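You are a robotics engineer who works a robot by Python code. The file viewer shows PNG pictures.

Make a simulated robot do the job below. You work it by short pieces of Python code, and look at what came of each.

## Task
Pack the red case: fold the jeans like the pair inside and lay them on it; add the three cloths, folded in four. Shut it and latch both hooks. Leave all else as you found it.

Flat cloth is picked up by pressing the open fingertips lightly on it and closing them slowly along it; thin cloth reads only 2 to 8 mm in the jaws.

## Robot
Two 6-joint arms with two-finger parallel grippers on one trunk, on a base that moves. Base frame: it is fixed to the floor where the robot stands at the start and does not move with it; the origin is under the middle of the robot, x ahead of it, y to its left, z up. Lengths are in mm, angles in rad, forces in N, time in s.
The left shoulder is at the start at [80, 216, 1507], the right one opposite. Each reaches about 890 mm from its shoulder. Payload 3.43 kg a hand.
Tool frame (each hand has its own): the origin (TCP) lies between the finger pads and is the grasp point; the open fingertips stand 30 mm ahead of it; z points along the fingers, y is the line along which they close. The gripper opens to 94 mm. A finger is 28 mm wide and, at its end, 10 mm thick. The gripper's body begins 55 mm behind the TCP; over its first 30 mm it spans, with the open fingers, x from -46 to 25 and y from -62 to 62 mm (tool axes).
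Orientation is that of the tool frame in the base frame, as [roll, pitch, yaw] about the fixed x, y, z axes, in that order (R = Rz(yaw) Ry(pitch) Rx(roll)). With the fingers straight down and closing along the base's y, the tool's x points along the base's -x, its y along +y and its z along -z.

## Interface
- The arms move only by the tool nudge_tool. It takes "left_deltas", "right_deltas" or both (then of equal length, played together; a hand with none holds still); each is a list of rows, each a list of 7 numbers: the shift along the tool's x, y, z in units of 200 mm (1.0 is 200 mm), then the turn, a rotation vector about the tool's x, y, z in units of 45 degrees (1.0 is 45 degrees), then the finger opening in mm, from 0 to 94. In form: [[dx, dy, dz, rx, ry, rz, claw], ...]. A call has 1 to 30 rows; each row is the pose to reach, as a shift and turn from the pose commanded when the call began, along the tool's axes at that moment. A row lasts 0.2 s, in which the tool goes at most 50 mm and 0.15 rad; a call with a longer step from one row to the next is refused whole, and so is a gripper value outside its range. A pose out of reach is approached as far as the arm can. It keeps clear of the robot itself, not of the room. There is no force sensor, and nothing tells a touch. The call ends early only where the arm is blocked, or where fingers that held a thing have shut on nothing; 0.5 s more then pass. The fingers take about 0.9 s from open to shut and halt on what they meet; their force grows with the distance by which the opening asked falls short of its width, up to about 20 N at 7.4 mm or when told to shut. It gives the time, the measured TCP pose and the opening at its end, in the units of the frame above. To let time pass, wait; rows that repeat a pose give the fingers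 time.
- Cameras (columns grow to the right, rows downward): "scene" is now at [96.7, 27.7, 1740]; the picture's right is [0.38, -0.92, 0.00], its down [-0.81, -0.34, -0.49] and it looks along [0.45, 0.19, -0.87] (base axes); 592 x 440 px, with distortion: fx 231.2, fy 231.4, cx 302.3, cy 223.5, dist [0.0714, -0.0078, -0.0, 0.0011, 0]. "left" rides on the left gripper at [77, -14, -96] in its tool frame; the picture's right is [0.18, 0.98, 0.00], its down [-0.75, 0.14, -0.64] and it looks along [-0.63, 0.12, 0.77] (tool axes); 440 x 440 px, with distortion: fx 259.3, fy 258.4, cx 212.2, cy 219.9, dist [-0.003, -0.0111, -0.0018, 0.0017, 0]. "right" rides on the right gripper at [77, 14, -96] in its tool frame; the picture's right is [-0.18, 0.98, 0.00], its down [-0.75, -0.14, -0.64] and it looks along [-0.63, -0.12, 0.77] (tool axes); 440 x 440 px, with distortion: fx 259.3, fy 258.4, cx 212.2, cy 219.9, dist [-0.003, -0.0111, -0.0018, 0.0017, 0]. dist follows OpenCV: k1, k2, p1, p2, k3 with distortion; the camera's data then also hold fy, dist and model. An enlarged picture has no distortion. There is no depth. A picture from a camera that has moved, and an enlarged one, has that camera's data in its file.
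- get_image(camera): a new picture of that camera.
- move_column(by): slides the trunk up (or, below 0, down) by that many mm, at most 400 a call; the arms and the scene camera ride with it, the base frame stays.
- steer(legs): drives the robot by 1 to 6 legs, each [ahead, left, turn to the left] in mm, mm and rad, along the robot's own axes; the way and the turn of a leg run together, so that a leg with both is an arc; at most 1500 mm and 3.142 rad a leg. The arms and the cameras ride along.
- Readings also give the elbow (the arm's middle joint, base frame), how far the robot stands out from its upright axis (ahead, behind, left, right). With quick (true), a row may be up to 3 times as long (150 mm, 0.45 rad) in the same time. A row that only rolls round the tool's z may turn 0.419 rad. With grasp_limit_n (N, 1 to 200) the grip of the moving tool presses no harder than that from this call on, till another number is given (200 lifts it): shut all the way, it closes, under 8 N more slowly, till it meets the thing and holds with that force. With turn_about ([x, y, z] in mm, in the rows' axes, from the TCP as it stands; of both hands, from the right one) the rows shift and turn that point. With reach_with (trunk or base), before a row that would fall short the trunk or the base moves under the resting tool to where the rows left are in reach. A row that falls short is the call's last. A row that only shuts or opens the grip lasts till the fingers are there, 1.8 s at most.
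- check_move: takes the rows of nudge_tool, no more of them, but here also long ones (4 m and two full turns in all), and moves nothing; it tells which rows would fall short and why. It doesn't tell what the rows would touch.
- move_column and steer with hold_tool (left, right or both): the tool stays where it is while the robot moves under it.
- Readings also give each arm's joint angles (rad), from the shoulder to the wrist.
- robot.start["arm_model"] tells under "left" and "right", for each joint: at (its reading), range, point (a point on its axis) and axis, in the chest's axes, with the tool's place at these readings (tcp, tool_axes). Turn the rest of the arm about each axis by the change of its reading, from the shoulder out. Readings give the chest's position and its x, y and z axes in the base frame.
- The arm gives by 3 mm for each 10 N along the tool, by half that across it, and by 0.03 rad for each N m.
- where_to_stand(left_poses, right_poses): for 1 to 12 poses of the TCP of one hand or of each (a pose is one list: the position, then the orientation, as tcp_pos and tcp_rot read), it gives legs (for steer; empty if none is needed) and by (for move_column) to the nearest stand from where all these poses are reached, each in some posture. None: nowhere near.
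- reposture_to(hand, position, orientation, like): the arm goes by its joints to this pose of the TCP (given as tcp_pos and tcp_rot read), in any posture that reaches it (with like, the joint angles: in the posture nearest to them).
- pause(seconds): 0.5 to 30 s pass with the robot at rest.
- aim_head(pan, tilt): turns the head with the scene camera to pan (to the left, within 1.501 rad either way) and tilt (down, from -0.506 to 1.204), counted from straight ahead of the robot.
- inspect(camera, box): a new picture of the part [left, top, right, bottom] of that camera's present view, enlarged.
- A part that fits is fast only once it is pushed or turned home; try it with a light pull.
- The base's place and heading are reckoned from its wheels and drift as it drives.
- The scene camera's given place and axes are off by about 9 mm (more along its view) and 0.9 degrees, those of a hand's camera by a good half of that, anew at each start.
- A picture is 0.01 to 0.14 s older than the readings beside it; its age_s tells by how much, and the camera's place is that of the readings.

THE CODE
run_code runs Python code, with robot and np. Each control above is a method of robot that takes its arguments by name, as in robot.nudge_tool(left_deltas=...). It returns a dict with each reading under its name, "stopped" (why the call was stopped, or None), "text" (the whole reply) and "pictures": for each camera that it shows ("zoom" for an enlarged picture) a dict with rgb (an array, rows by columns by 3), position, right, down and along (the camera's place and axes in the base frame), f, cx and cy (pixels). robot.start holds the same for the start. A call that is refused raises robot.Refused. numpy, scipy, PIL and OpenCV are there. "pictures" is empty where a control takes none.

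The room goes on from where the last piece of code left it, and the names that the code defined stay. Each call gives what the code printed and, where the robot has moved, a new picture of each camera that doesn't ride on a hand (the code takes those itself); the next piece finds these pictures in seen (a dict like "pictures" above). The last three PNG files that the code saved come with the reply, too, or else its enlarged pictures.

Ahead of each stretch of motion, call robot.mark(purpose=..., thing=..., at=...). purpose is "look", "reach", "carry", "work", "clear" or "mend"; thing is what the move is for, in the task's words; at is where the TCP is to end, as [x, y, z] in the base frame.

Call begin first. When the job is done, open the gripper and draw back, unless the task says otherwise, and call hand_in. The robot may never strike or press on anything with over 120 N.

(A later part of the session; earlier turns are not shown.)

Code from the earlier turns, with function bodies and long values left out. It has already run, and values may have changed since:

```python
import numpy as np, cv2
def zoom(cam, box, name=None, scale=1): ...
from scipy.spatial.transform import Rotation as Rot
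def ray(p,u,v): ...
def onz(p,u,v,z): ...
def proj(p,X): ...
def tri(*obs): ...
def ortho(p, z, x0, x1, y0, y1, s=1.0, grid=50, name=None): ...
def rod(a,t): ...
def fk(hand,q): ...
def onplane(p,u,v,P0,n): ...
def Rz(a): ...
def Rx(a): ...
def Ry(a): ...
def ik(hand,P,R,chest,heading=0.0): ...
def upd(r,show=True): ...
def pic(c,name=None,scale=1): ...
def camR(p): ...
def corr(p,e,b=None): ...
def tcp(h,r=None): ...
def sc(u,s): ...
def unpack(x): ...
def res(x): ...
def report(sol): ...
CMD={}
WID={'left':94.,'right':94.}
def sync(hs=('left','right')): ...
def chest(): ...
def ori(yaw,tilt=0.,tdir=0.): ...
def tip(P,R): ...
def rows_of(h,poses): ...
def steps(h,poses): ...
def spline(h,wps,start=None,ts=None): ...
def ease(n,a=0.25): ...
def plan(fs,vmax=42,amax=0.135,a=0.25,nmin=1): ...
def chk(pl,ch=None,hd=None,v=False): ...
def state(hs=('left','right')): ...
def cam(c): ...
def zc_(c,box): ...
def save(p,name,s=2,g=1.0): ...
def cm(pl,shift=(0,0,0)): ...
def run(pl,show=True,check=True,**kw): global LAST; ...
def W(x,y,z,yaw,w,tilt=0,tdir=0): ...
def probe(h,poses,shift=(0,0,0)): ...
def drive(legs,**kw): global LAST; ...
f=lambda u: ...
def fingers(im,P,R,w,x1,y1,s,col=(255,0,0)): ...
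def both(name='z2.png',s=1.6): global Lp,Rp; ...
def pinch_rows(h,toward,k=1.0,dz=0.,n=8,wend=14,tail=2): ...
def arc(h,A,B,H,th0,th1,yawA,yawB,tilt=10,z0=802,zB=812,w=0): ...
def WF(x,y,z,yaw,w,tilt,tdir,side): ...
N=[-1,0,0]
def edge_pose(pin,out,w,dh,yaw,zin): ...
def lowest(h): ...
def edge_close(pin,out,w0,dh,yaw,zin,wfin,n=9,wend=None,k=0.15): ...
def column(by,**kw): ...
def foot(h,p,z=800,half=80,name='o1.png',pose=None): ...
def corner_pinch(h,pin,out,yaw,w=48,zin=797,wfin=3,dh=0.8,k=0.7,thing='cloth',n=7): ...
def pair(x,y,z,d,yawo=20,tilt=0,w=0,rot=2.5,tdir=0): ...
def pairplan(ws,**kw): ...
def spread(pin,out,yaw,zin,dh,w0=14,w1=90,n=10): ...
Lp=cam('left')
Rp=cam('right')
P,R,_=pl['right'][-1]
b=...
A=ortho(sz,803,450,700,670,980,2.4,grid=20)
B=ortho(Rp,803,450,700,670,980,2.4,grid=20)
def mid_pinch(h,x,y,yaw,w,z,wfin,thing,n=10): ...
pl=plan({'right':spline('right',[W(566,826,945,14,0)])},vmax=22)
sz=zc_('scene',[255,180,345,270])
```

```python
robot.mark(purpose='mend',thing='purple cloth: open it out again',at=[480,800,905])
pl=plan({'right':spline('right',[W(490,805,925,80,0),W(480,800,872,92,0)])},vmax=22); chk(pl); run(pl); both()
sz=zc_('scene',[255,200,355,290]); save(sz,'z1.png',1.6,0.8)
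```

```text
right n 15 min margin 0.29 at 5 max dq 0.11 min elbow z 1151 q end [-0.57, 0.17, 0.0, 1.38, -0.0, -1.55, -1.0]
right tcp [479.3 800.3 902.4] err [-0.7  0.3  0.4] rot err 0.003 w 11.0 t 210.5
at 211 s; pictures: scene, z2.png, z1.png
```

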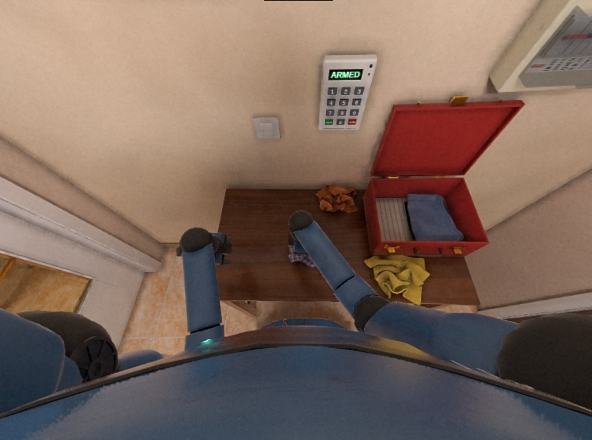

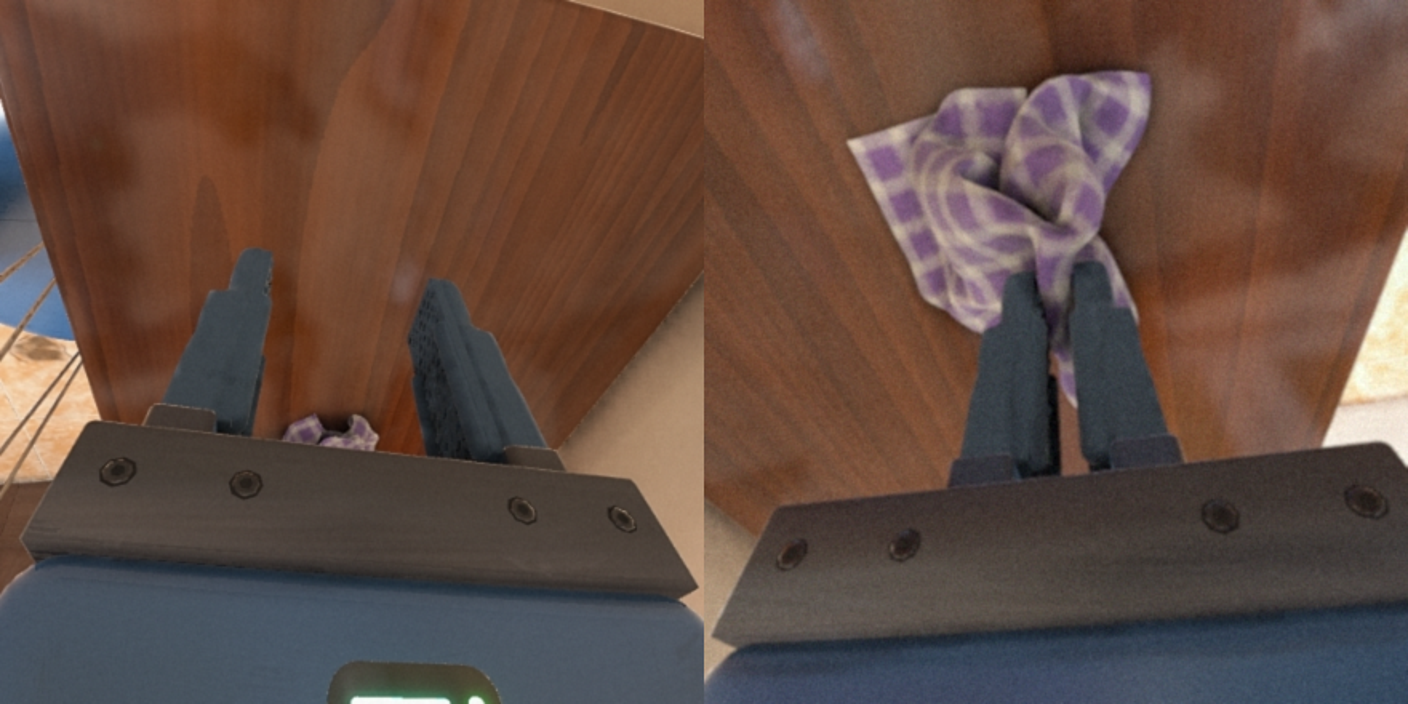

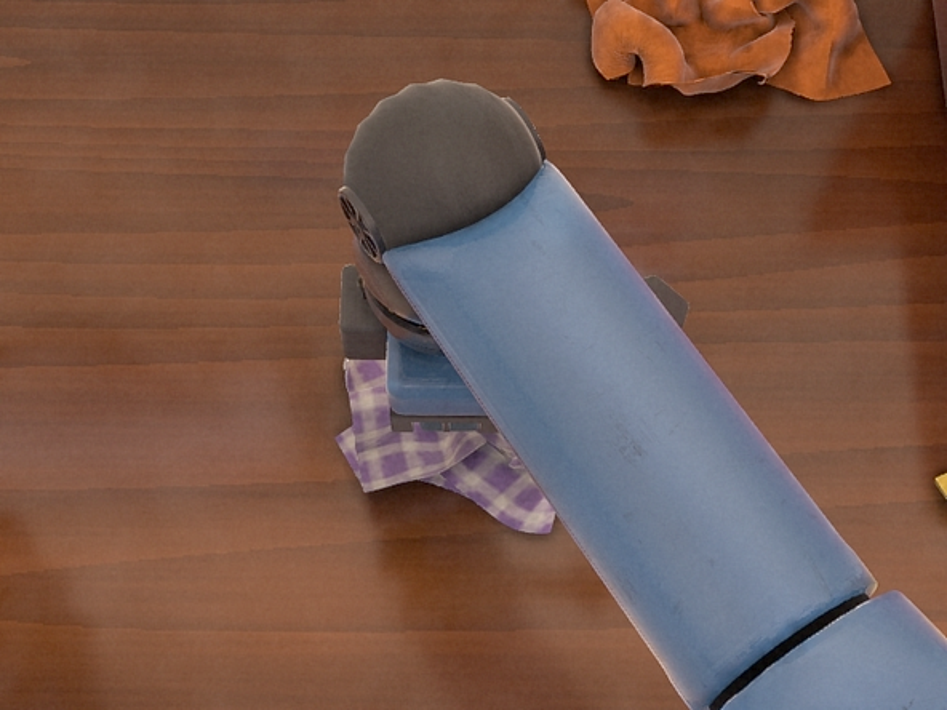

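```python
pl=plan({'right':spline('right',[W(520,803,862,92,0),W(560,806,828,92,0),W(590,808,818,92,0)])},vmax=18); chk(pl); run(pl); both()
sz=zc_('scene',[255,200,355,290]); save(sz,'z1.png',1.6,0.8)
```

```text
right n 9 min margin 0.37 at 8 max dq 0.17 min elbow z 1153 q end [-0.46, 0.66, 0.0, 0.41, -0.0, -1.07, -1.11]
right tcp [589.6 808.1 848.4] err [-0.4  0.1  0.4] rot err 0.005 w 11.0 t 213.0
at 213 s; pictures: scene, z2.png, z1.png
```

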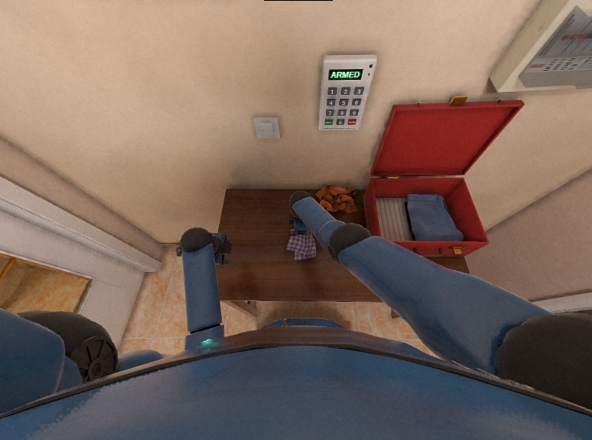

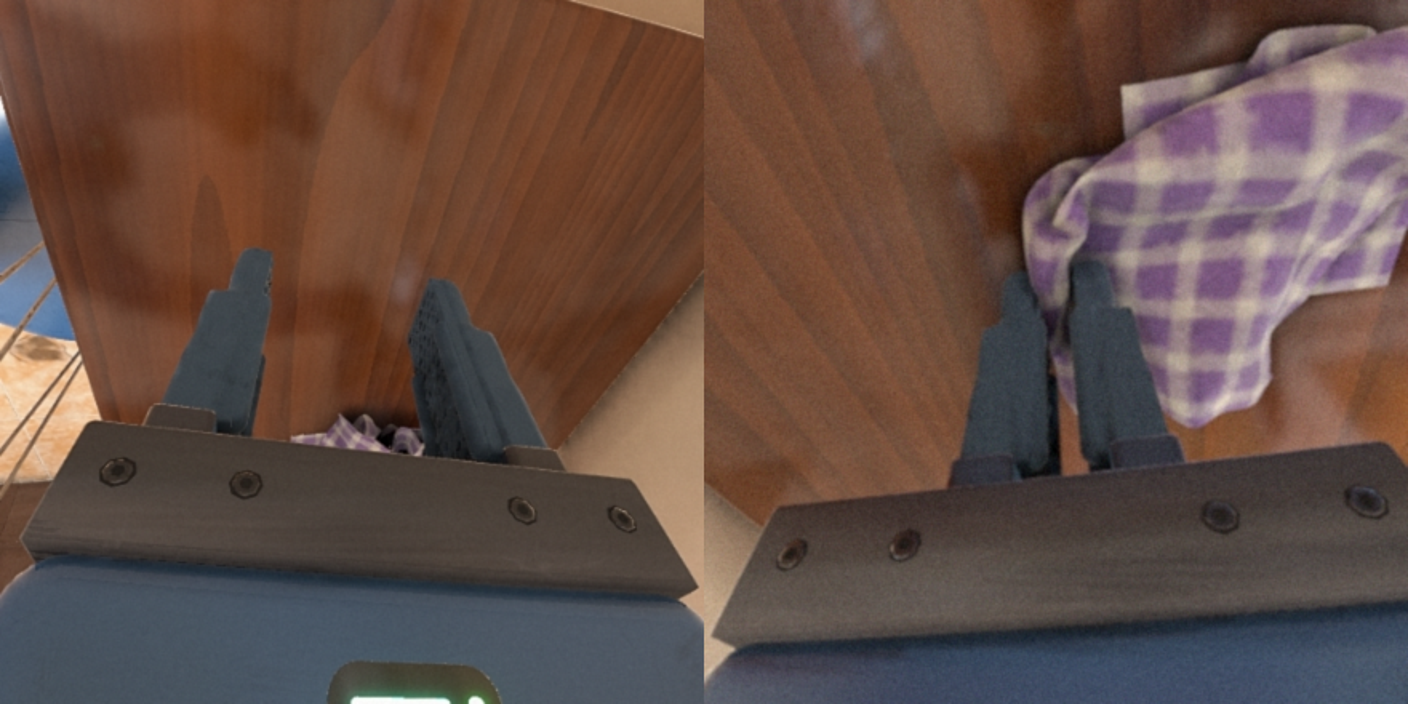

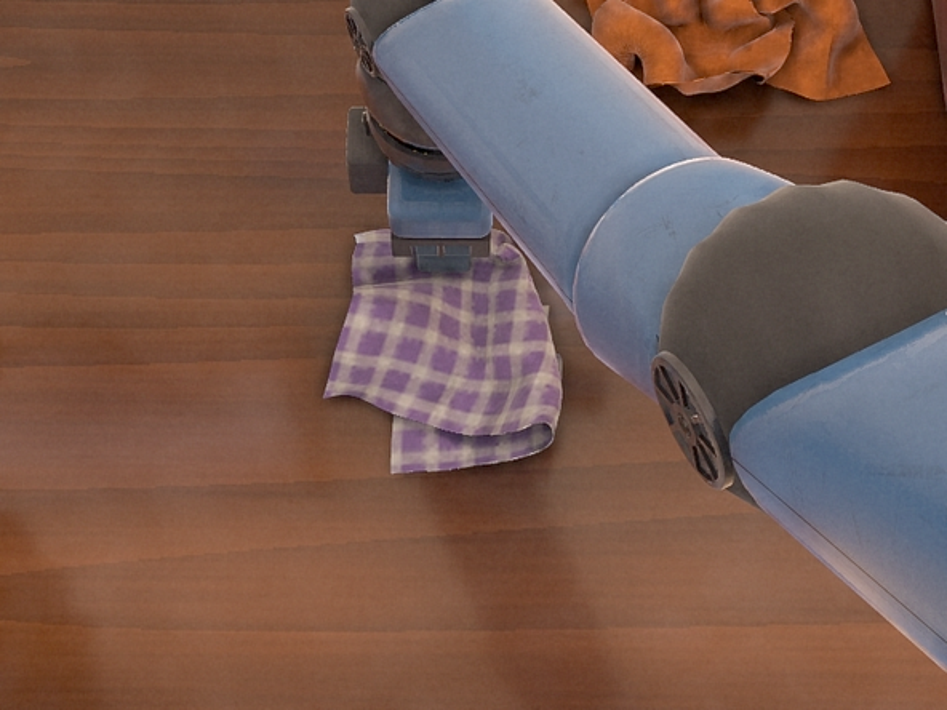

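```python
robot.mark(purpose='mend',thing='purple cloth: take two corners anew',at=[440,700,900])
P,R=CMD['right']
a=plan({'right':spline('right',[W(588,808,850,92,44,4,0),W(520,730,885,100,46,6,0),W(440,680,880,110,46,4,0)],start=(P,R,36.))},vmax=36)
a['right']=[(P,R,24.),(P,R,36.)]+a['right']; run(a)
sz=zc_('scene',[255,205,345,285]); save(sz,'z1.png',1.8,0.8); ortho(sz,802,400,660,700,960,3.4,grid=20,name='o1.png'); both()
```

```text
right tcp [437.4 680.3 910.4] err [-0.5  0.3  0.5] rot err 0.002 w 44.1 t 216.7
at 217 s; pictures: scene, z1.png, o1.png, z2.png
```

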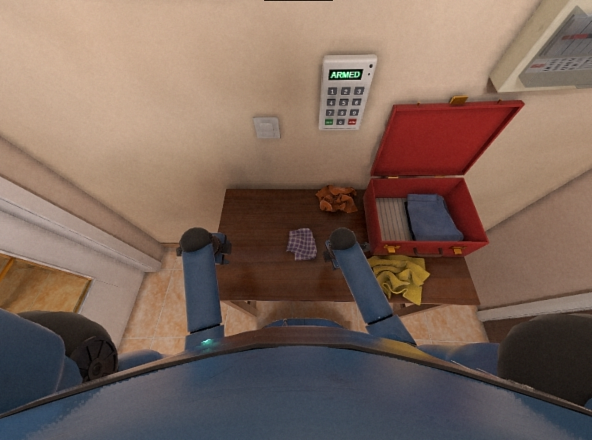

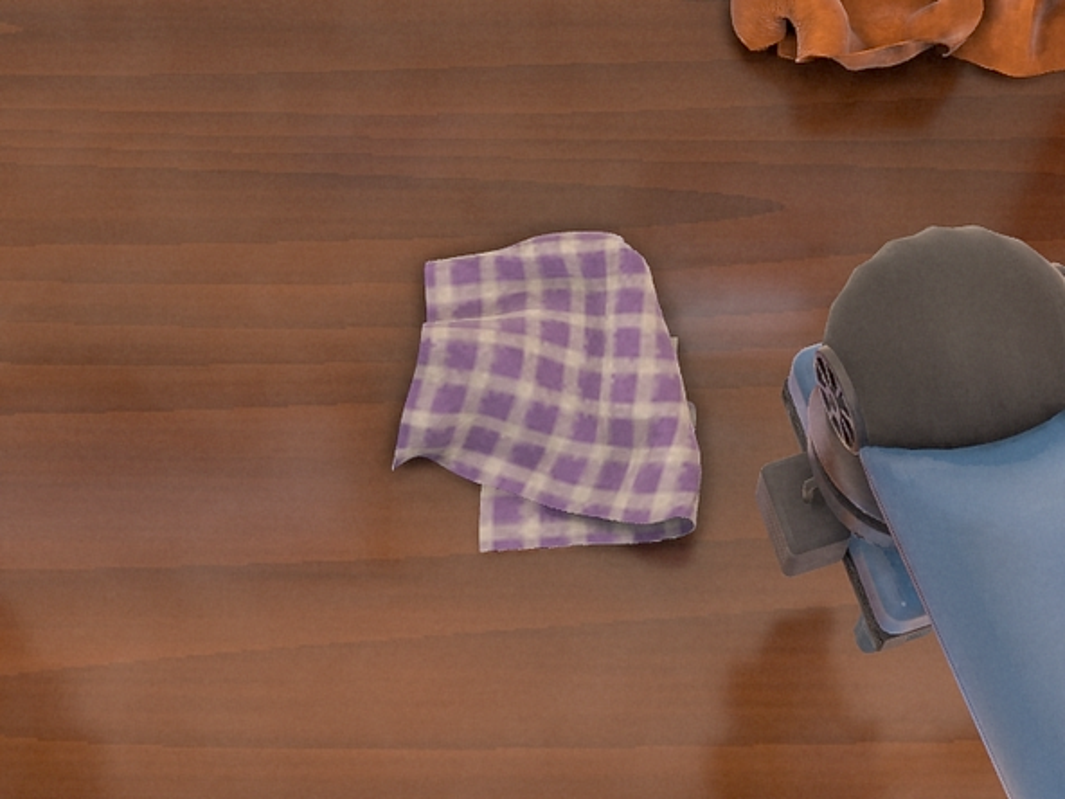

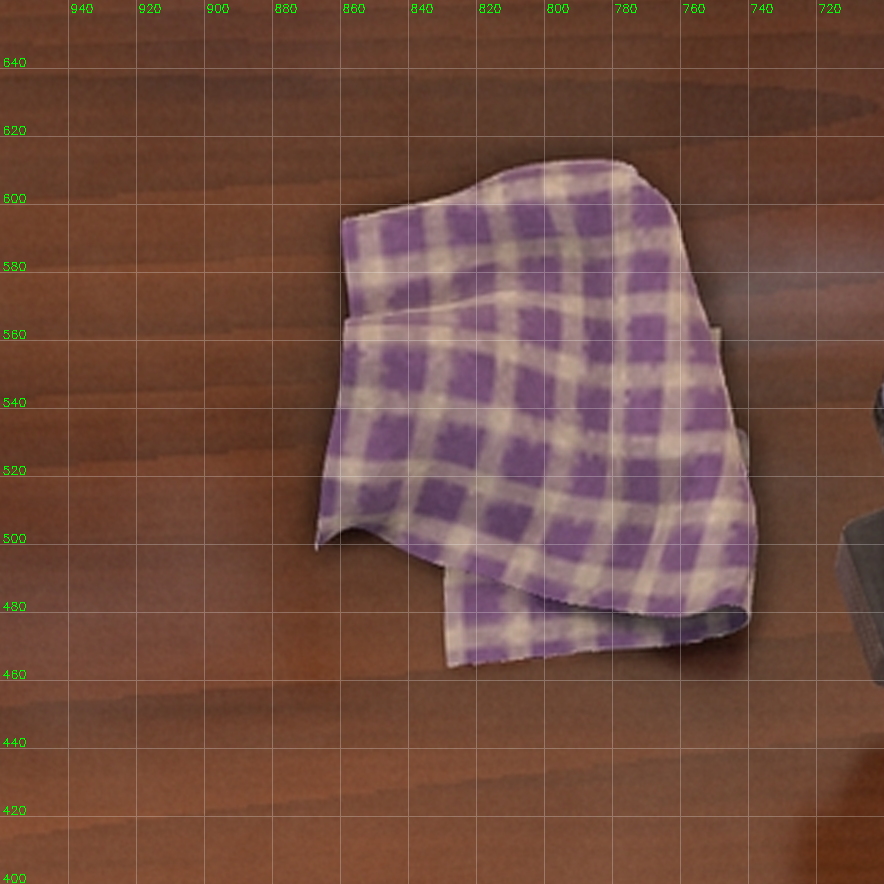

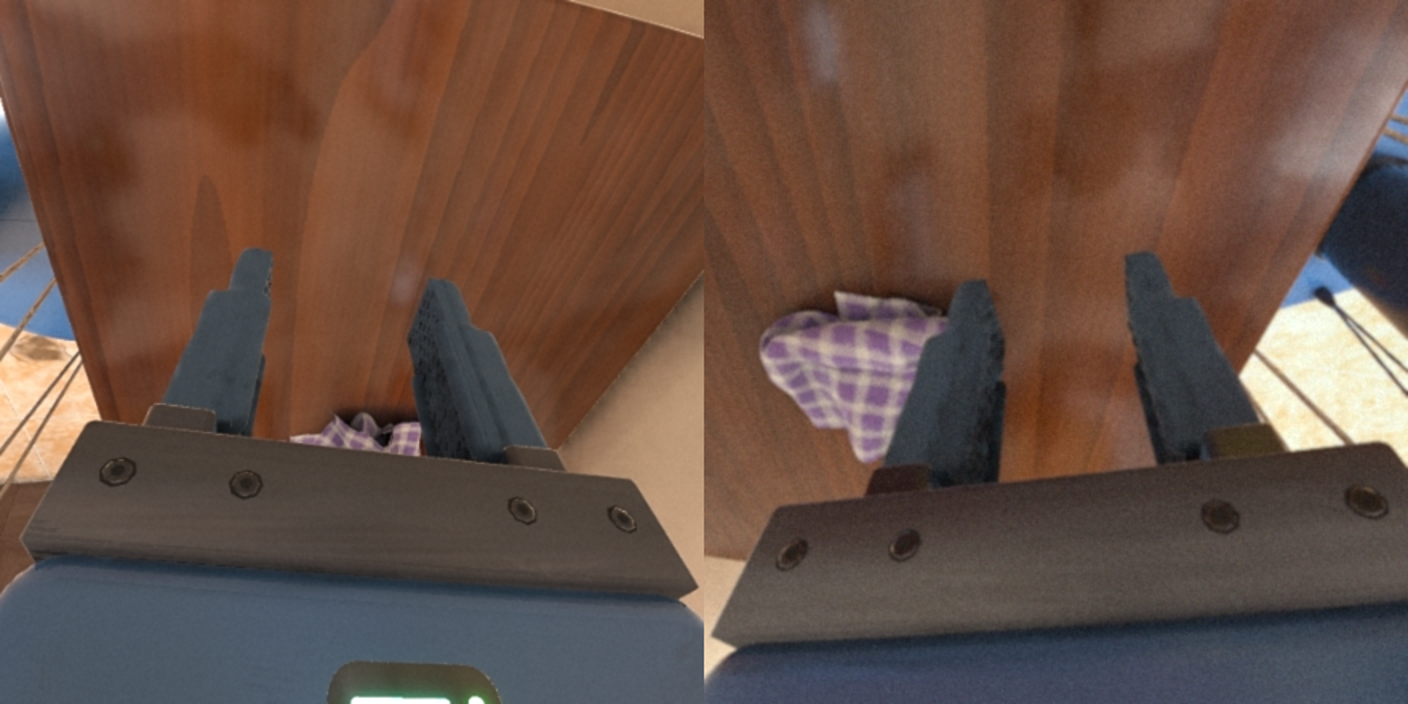

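```python
robot.mark(purpose='reach',thing='purple cloth: top corner',at=[502,863,870])
pre=edge_pose([510,847],115,38,0,205,840)
pl=plan({'right':spline('right',[W(475,790,880,165,40,2,0),pre])},vmax=36); chk(pl); run(pl)
Rp=cam('right'); save(Rp,'z2.png',1.8); foot('right',Rp,805,half=64);
```

```text
right n 15 min margin 0.12 at 14 max dq 0.12 min elbow z 1138 q end [-0.66, 0.38, 0.0, 0.98, -0.0, -1.36, -2.88]
right tcp [501.5 864.6 869.6] err [-0.5  0.4 -0.4] rot err 0.006 w 38.0 t 220.1
at 220 s; pictures: scene, z2.png, o1.png
```

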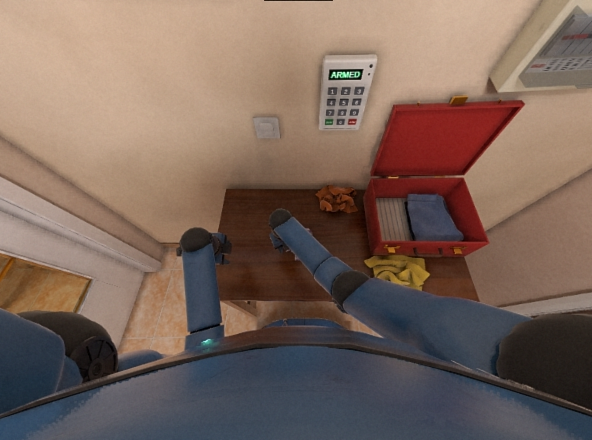

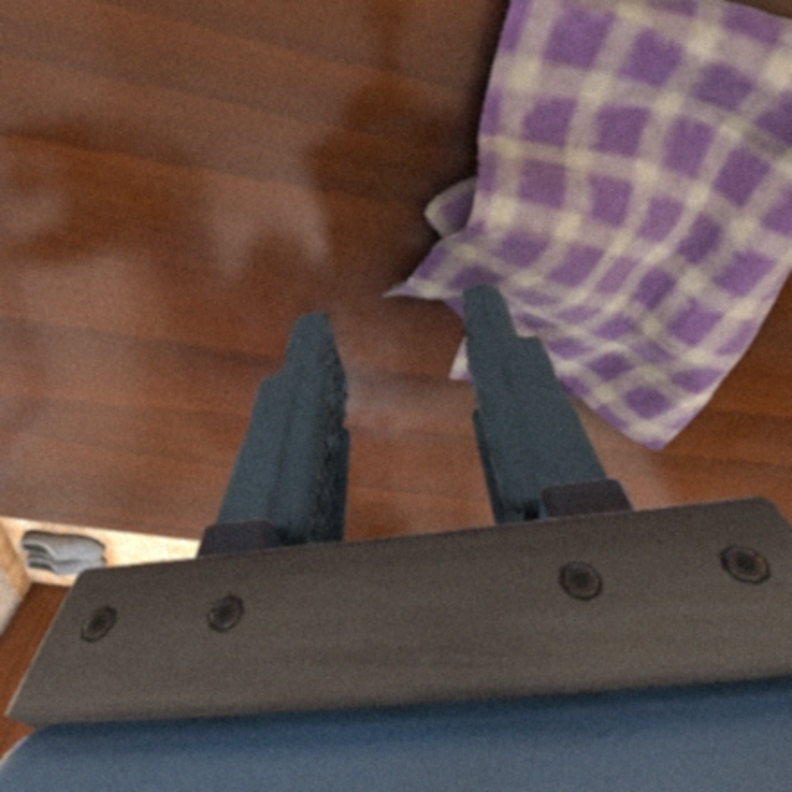

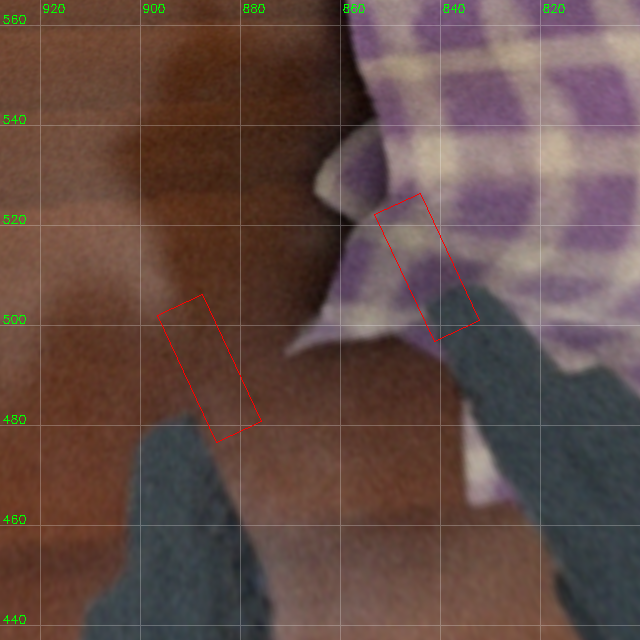

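```python
corner_pinch('right',[502,846],115,205,w=38,zin=799.5,dh=0,k=0.7,n=5,thing='purple cloth: top corner')
robot.mark(purpose='work',thing='purple cloth: open it out',at=[470,640,850])
pl=plan({'right':spline('right',[W(490,830,850,195,0),W(478,750,885,165,0),W(468,670,850,135,0),W(466,635,822,125,0)]),
         'left':spline('left',[W(440,1000,905,-110,44,6,0),edge_pose([481,812],135,38,0,-135,842)],ts=[0.5,1])},vmax=30); chk(pl); run(pl); both()
foot('left',Lp,800,half=64); sz=zc_('scene',[255,205,365,285]); save(sz,'z1.png',1.6,0.8)
```

```text
right tcp [496.1 859.7 831.4] err [-0.1  1.2  1.9] rot err 0.006 w 1.5 t 223.8
[801.4, 801.3]
right n 18 min margin 0.13 at 0 max dq 0.14 min elbow z 1138 q end [-0.18, -0.03, 0.0, 1.46, -0.0, -1.43, -1.96]
left n 18 min margin 0.42 at 9 max dq 0.08 min elbow z 1138 q end [-0.49, 0.09, 0.0, 1.38, 0.0, -1.47, -1.9]
right tcp [465.3 635.2 851.7] err [-0.7  0.2 -0.3] rot err 0.003 w 1.5 t 228.0
left tcp [467.8 826.5 871. ] err [ 0.2  1.1 -1. ] rot err 0.004 w 36.9 t 228.0
at 228 s; pictures: scene, z2.png, o1.png, z1.png
```

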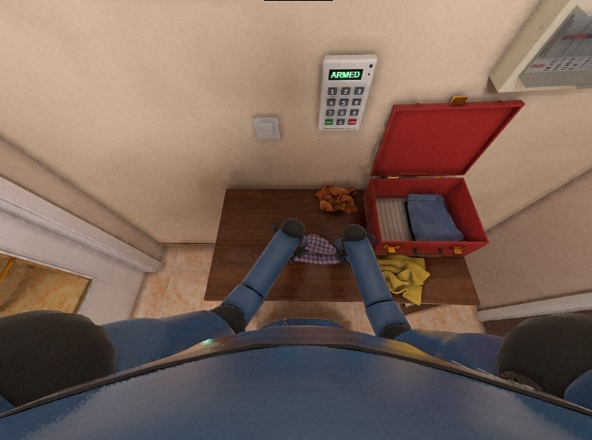

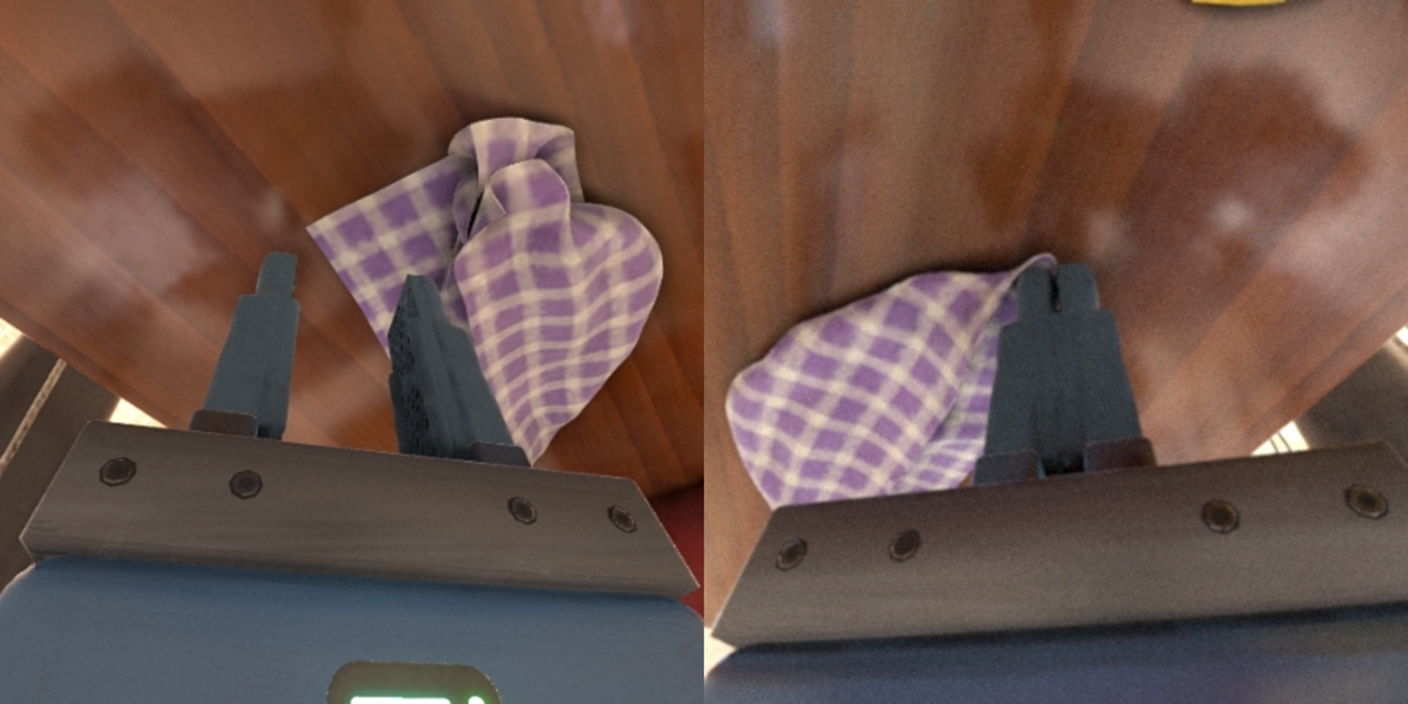

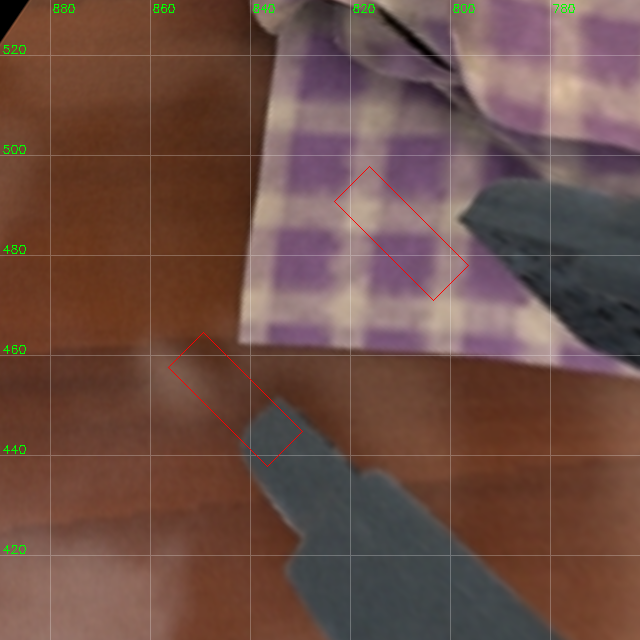

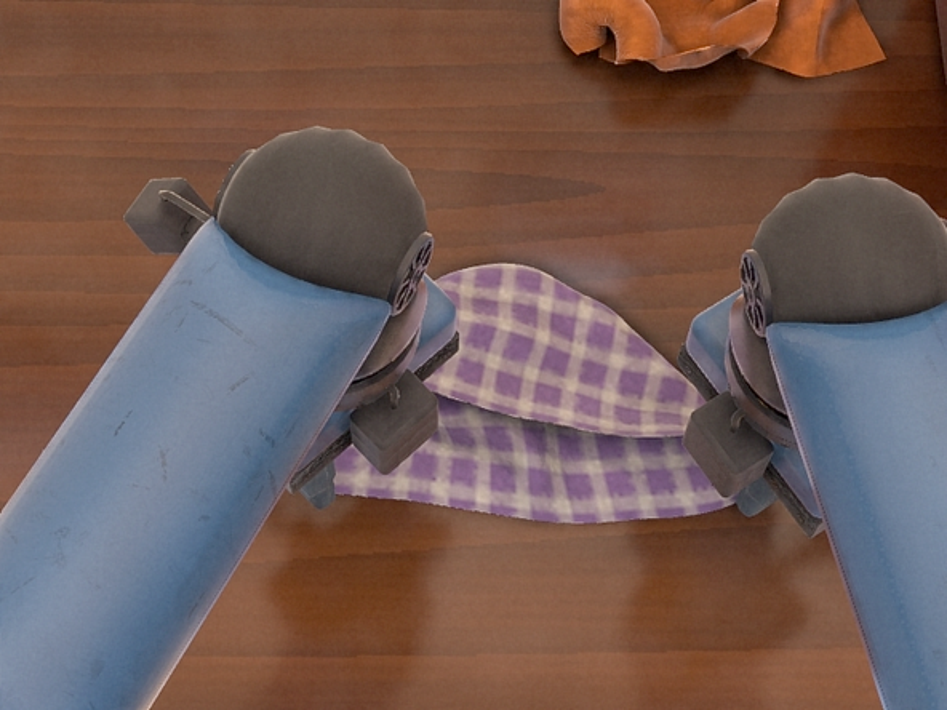

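```python
corner_pinch('left',[478,823],130,-140,w=36,zin=798,dh=0.5,k=0.7,n=5,thing='purple cloth: second corner')
print(np.linalg.norm(CMD['left'][0][:2]-CMD['right'][0][:2]))
both()
def pair2(x,y,z,d,yawo=15,rot=2.5,tl=(0,0),tr=(0,0),w=0):
    c,s=np.cos(np.radians(rot)),np.sin(np.radians(rot))
    return {'left':W(x-s*d/2,y+c*d/2,z,-90-yawo+rot,w,*tl),'right':W(x+s*d/2,y-c*d/2,z,90+yawo+rot,w,*tr)}
for cx,cy in[(505,700),(505,760)]:
    T=[pair2(500,750,960,208,25,-10,(10,0),(10,0)),pair2(cx,cy+20,1050,208,15,-50,(12,330),(22,0)),pair2(cx,cy,1050,208,12,-87,(5,330),(30,0)),pair2(cx,cy+70,945,208,12,-87,(0,330),(20,0)),pair2(cx,cy+190,835,208,12,-87,(0,0),(10,0)),pair2(cx,cy+120,880,208,0,-87,(0,0),(10,0)),pair2(cx,cy+15,812,208,-15,-87,(0,0),(10,0))]
    T={h:[t[h] for t in T] for h in('left','right')}; chk(T,v=True); cm(T)
```

```text
left tcp [470.6 833.9 831.2] err [1.4 0.4 3.4] rot err 0.012 w 4.2 t 230.5
[801.3, 800.9]
198.50046433182536
left n 7 min margin -9 at 6 max dq 0.48 min elbow z 1143 q end [-0.37, 0.5, 0.0, 0.91, 0.0, -1.41, -2.76]
[0.33, 0.19, 0.21, 0.13, -0.1, 0.25, -9]
right n 7 min margin 0.16 at 2 max dq 0.98 min elbow z 1138 q end [-0.55, -0.21, 0.0, 1.59, -0.1, -1.24, 0.82]
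[0.32, 0.17, 0.16, 0.48, 0.67, 0.52, 0.77]
check: left hand would fall short: row 5, 7 (row 5: joint 6 at its end (1 is at the shoulder); short by 52.0 mm and 0.017 rad; the last pose is in reach with the trunk moved by -150.0 mm; with reach_with the robot looks for a place from which the rows are in reach)
left n 7 min margin -9 at 6 max dq 6.05 min elbow z 1143 q end [-0.26, 0.43, 0.0, 1.02, 0.0, -1.45, -2.87]
[0.33, 0.16, 0.14, 0.02, -0.06, 0.13, -9]
right n 7 min margin 0.23 at 1 max dq 1.17 min elbow z 1138 q end [-0.72, -0.11, 0.0, 1.5, -0.12, -1.26, 0.99]
[0.32, 0.23, 0.26, 0.44, 0.72, 0.52, 0.75]
check: left hand would fall short: row 5, 6, 7 (row 5: joint 6 at its end (1 is at the shoulder); short by 134.0 mm and 0.017 rad; the last pose is in reach with the trunk moved by -150.0 mm; with reach_with the robot looks for a place from which the rows are in reach)
right hand would fall short: row 5, 6 (row 5: the arm would meet the other arm; short by 134.0 mm and 0.175 rad; another posture of the arm reaches the last pose; with reach_with the robot looks for a place from which the rows are in reach)
at 231 s; pictures: scene, z2.png
```

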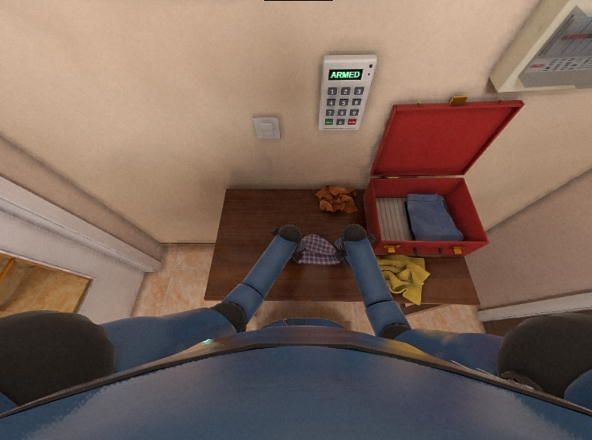

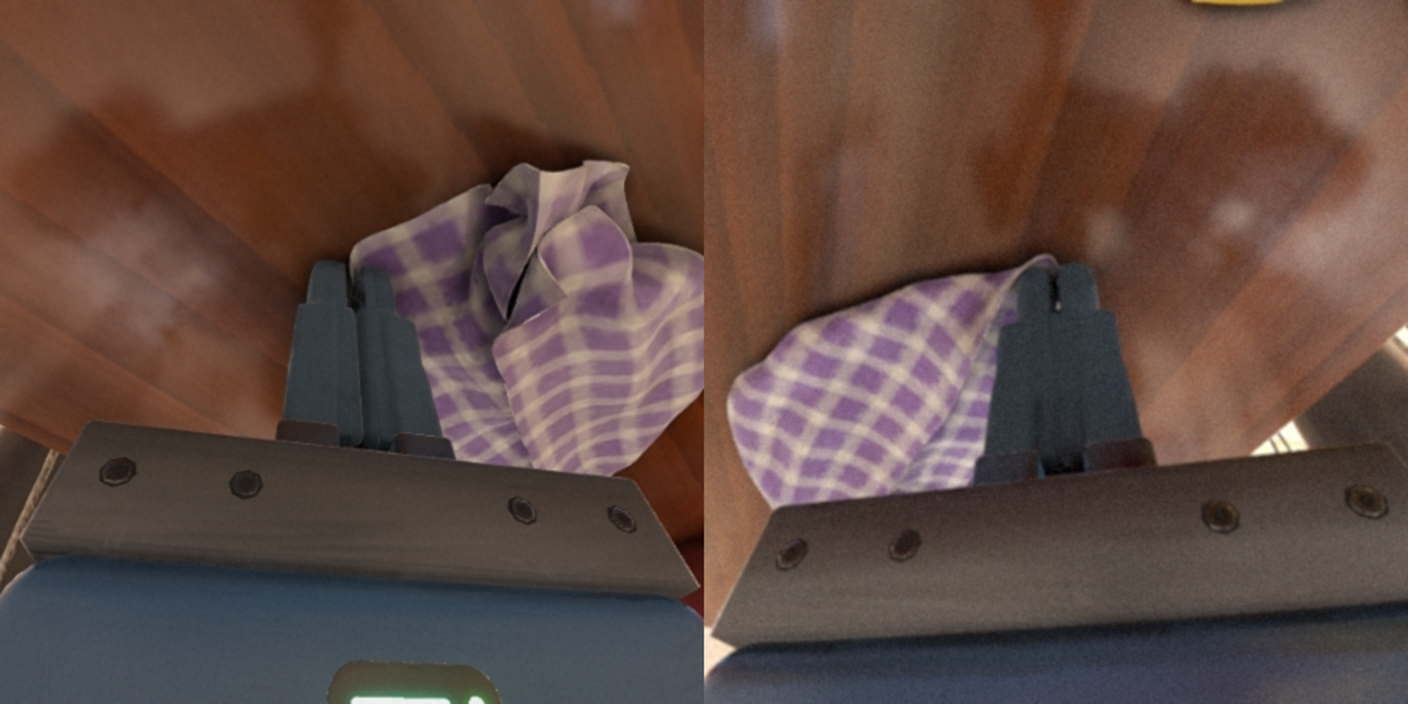

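```python
def along(C,rot,s): return np.array(C)-s*np.array([np.cos(np.radians(rot)),np.sin(np.radians(rot))])
robot.mark(purpose='work',thing='purple cloth: spread it out',at=[515,705,1090])
pl=pairplan([pair2(490,740,940,200,25,-8,(8,0),(8,0)),pair2(505,730,1045,201,12,-35,(14,335),(20,0)),pair2(515,705,1060,202,6,-70,(8,330),(28,0))],vmax=34); chk(pl); run(pl); both()
a=zc_('scene',[250,160,410,300]); save(a,'z1.png',2,0.8)
```

```text
left n 46 min margin 0.16 at 39 max dq 0.08 min elbow z 1142 q end [-0.51, 0.51, 0.0, 1.46, 0.01, -1.83, -2.42]
right n 46 min margin 0.14 at 43 max dq 0.15 min elbow z 1138 q end [-0.53, -0.37, 0.0, 2.43, -0.25, -1.64, 0.04]
left tcp [ 606.5  742.4 1088.9] err [ 0.2  0.8 -0.8] rot err 0.006 w 1.9 t 240.6
right tcp [ 405.6  670.7 1086.1] err [-0.4  0.2 -0.4] rot err 0.005 w 1.5 t 240.6
at 241 s; pictures: scene, z2.png, z1.png
```

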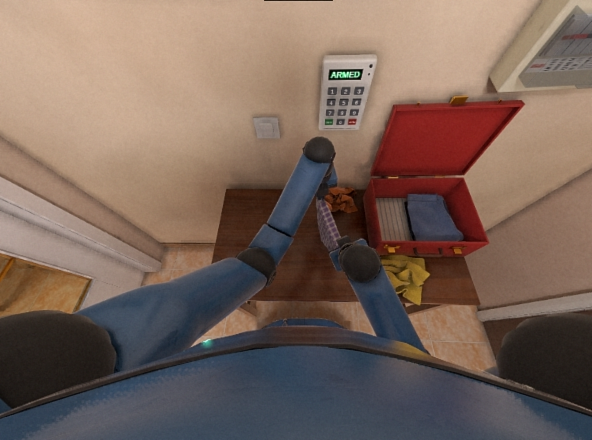

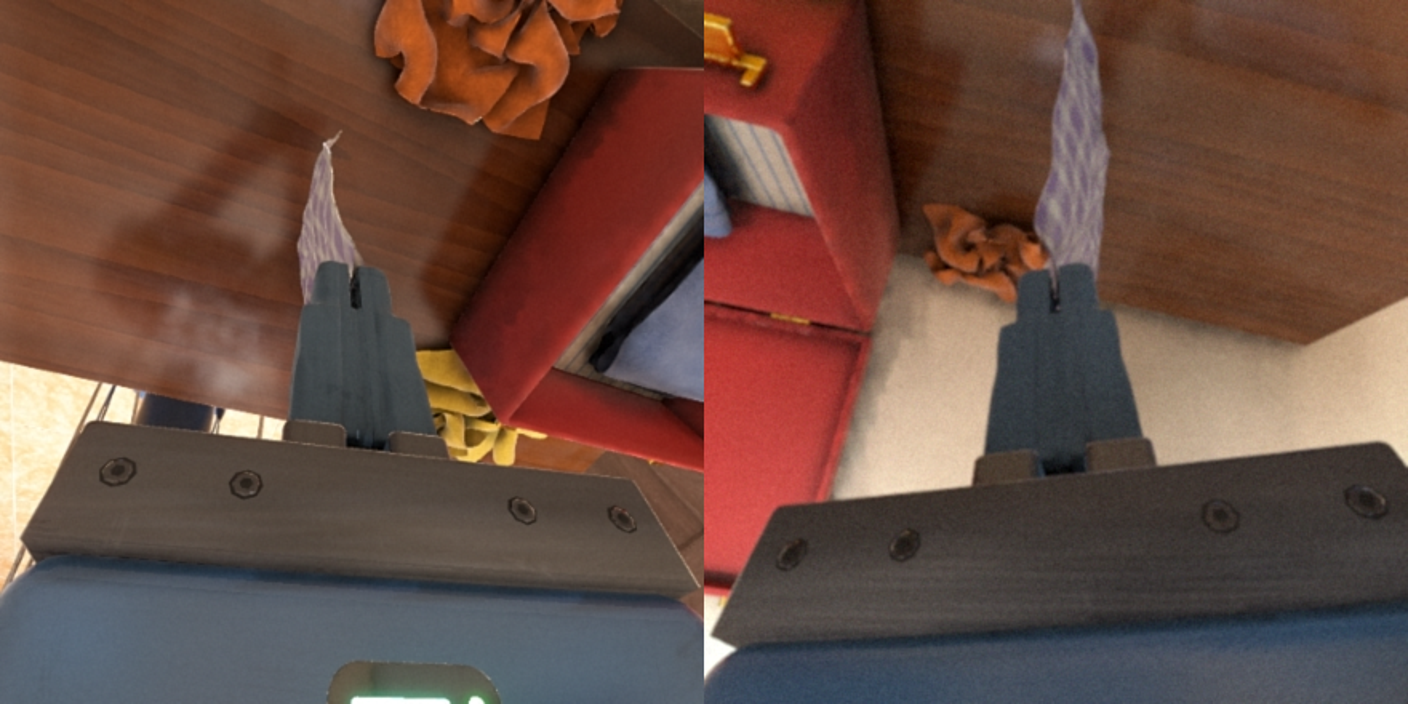

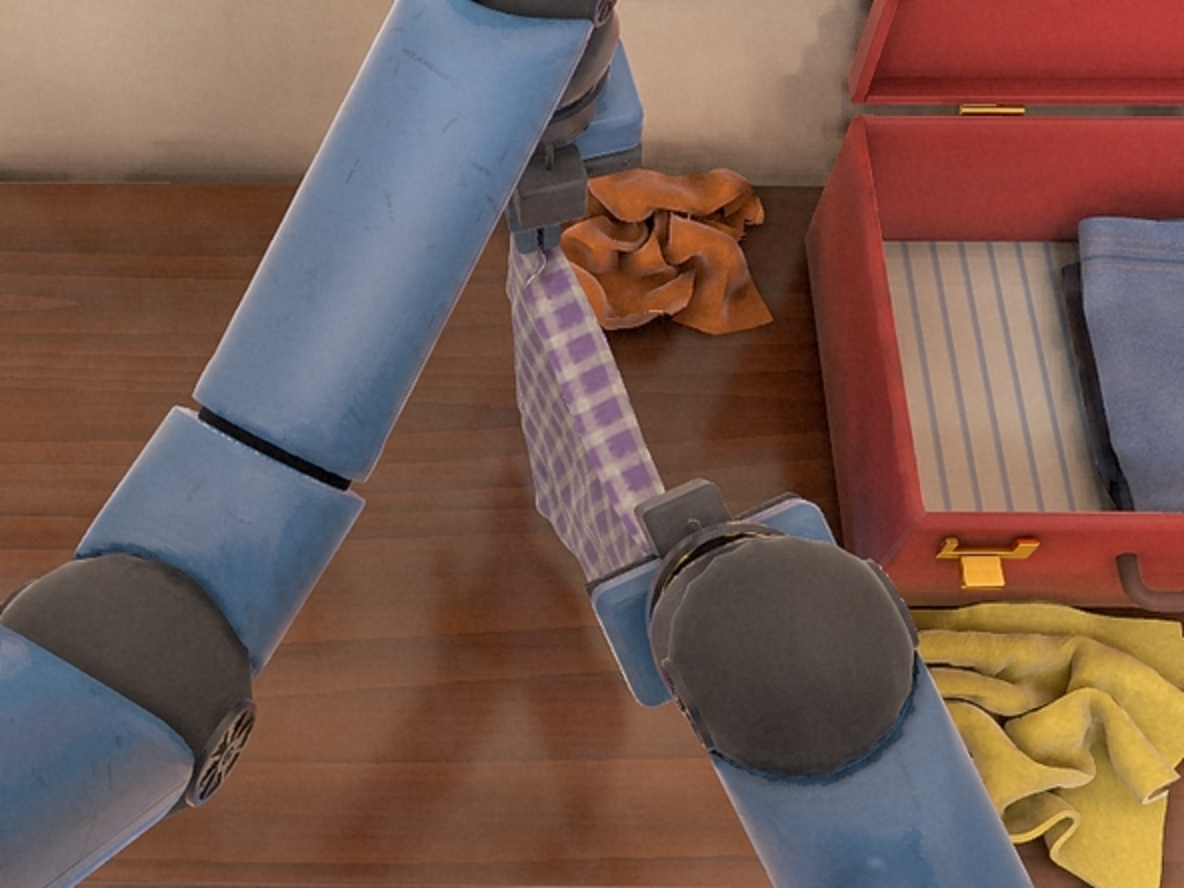

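```python
def pairplan(ws,**kw):
    ts=kw.pop('ts',None)
    if ts is None:
        prev={h:CMD[h] for h in CMD}; d=[]
        for w in ws:
            d.append(max(max(np.linalg.norm(w[h][0]-prev[h][0]),250*Rot.from_matrix(prev[h][1].T@w[h][1]).magnitude()) for h in w)+1e-3); prev=w
        d=np.cumsum(d); ts=d/d[-1]
    return plan({h:spline(h,[w[h] for w in ws],ts=ts) for h in('left','right')},**kw)
C=[517,698]
robot.mark(purpose='work',thing='purple cloth: lay it flat',at=[450,880,870])
pl=pairplan([pair2(*along(C,-70,6),1025,202,6,-70,(6,330),(24,0)),pair2(*along(C,-70,38),980,202,6,-70,(3,330),(18,0)),pair2(*along(C,-70,115),905,202,6,-70,(0,0),(12,0)),pair2(*along(C,-70,195),840,202,6,-70,(0,0),(10,0))],vmax=28); chk(pl); run(pl); both()
sz=zc_('scene',[240,180,390,310]); ortho(sz,800,320,700,580,1000,2.4,grid=20,name='o1.png');
```

```text
left n 14 min margin 0.19 at 0 max dq 0.06 min elbow z 1157 q end [-0.22, 0.23, 0.0, 1.2, 0.0, -1.43, -2.71]
right n 14 min margin 0.16 at 0 max dq 0.09 min elbow z 1138 q end [-0.99, -0.05, 0.0, 1.52, -0.15, -1.39, 0.59]
left tcp [545.7 916.2 869.1] err [ 0.5  0.4 -0.9] rot err 0.004 w 1.9 t 244.6
right tcp [349.3 847.  869.7] err [-0.9  0.3  0.2] rot err 0.005 w 1.5 t 244.6
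at 245 s; pictures: scene, z2.png, o1.png
```

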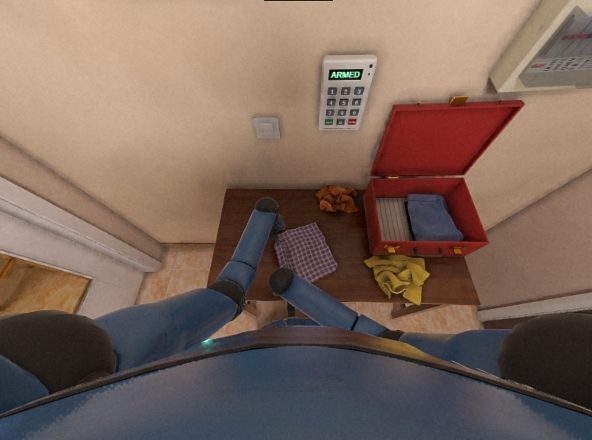

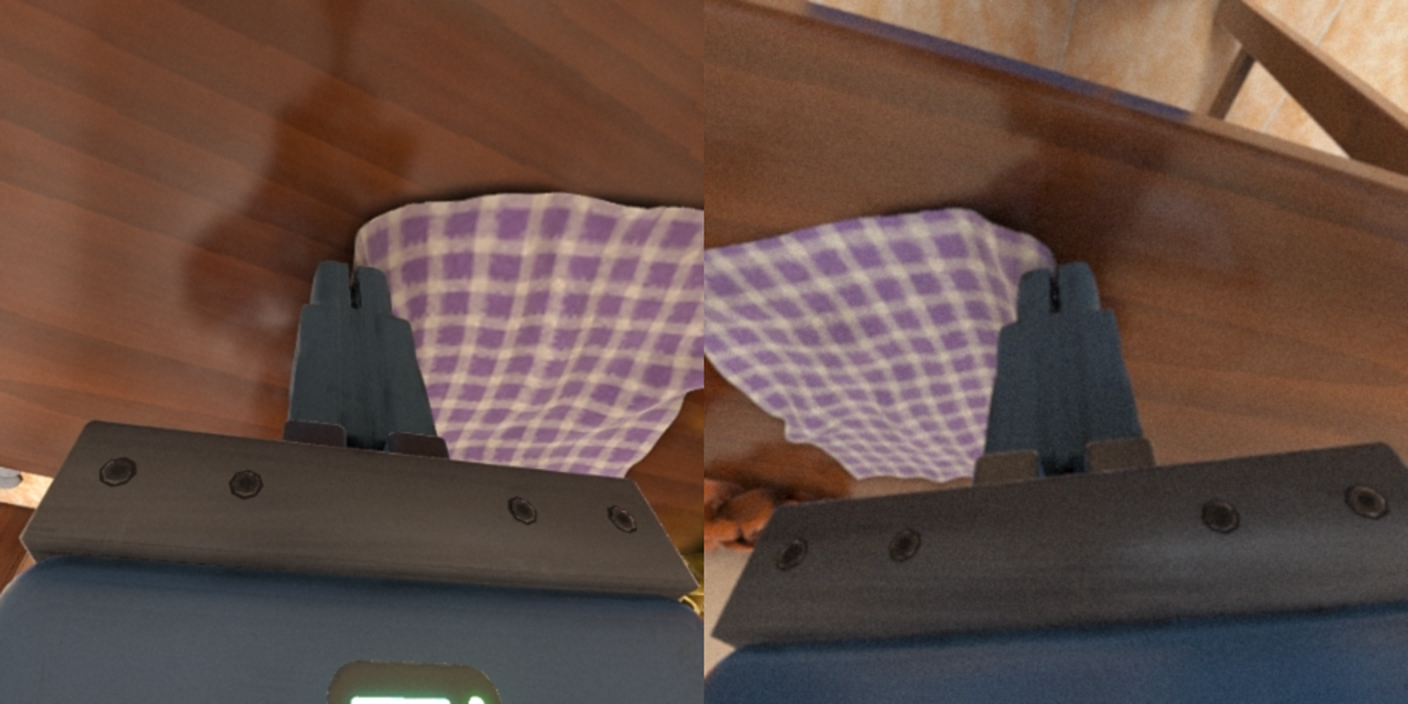

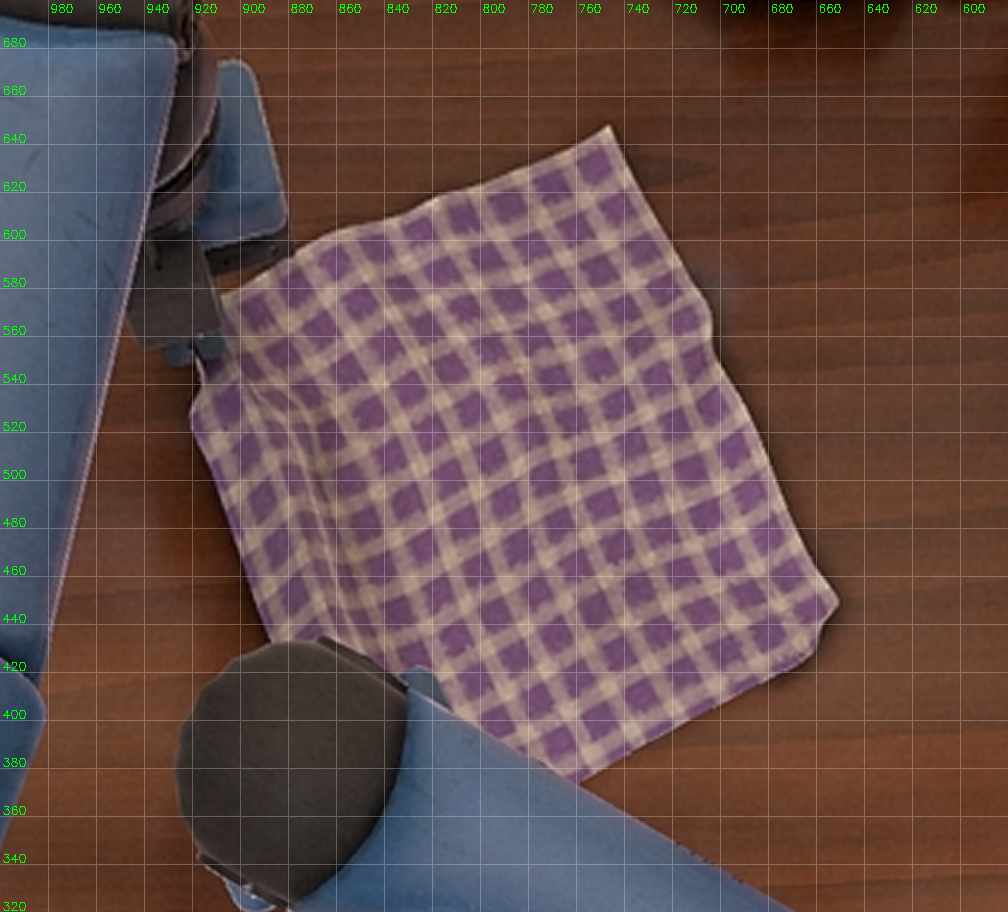

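```python
import inspect as _i
print(tcp('left'),tcp('right'),WID)
S=cam('scene')
save(S,'s.png',2)
ortho(S,800,250,900,250,1100,1.2,50,'o.png')
both()
```

```text
(array([545.7, 916.2, 869.1]), array([[ 1. ,  0.2,  0. ],
       [ 0.2, -1. ,  0. ],
       [ 0. , -0. , -1. ]])) (array([349.3, 847. , 869.7]), array([[-0.9, -0.4,  0.2],
       [-0.4,  0.9,  0. ],
       [-0.2, -0.1, -1. ]])) {'left': 0.0, 'right': 0.0}
at 245 s; pictures: s.png, o.png, z2.png
```

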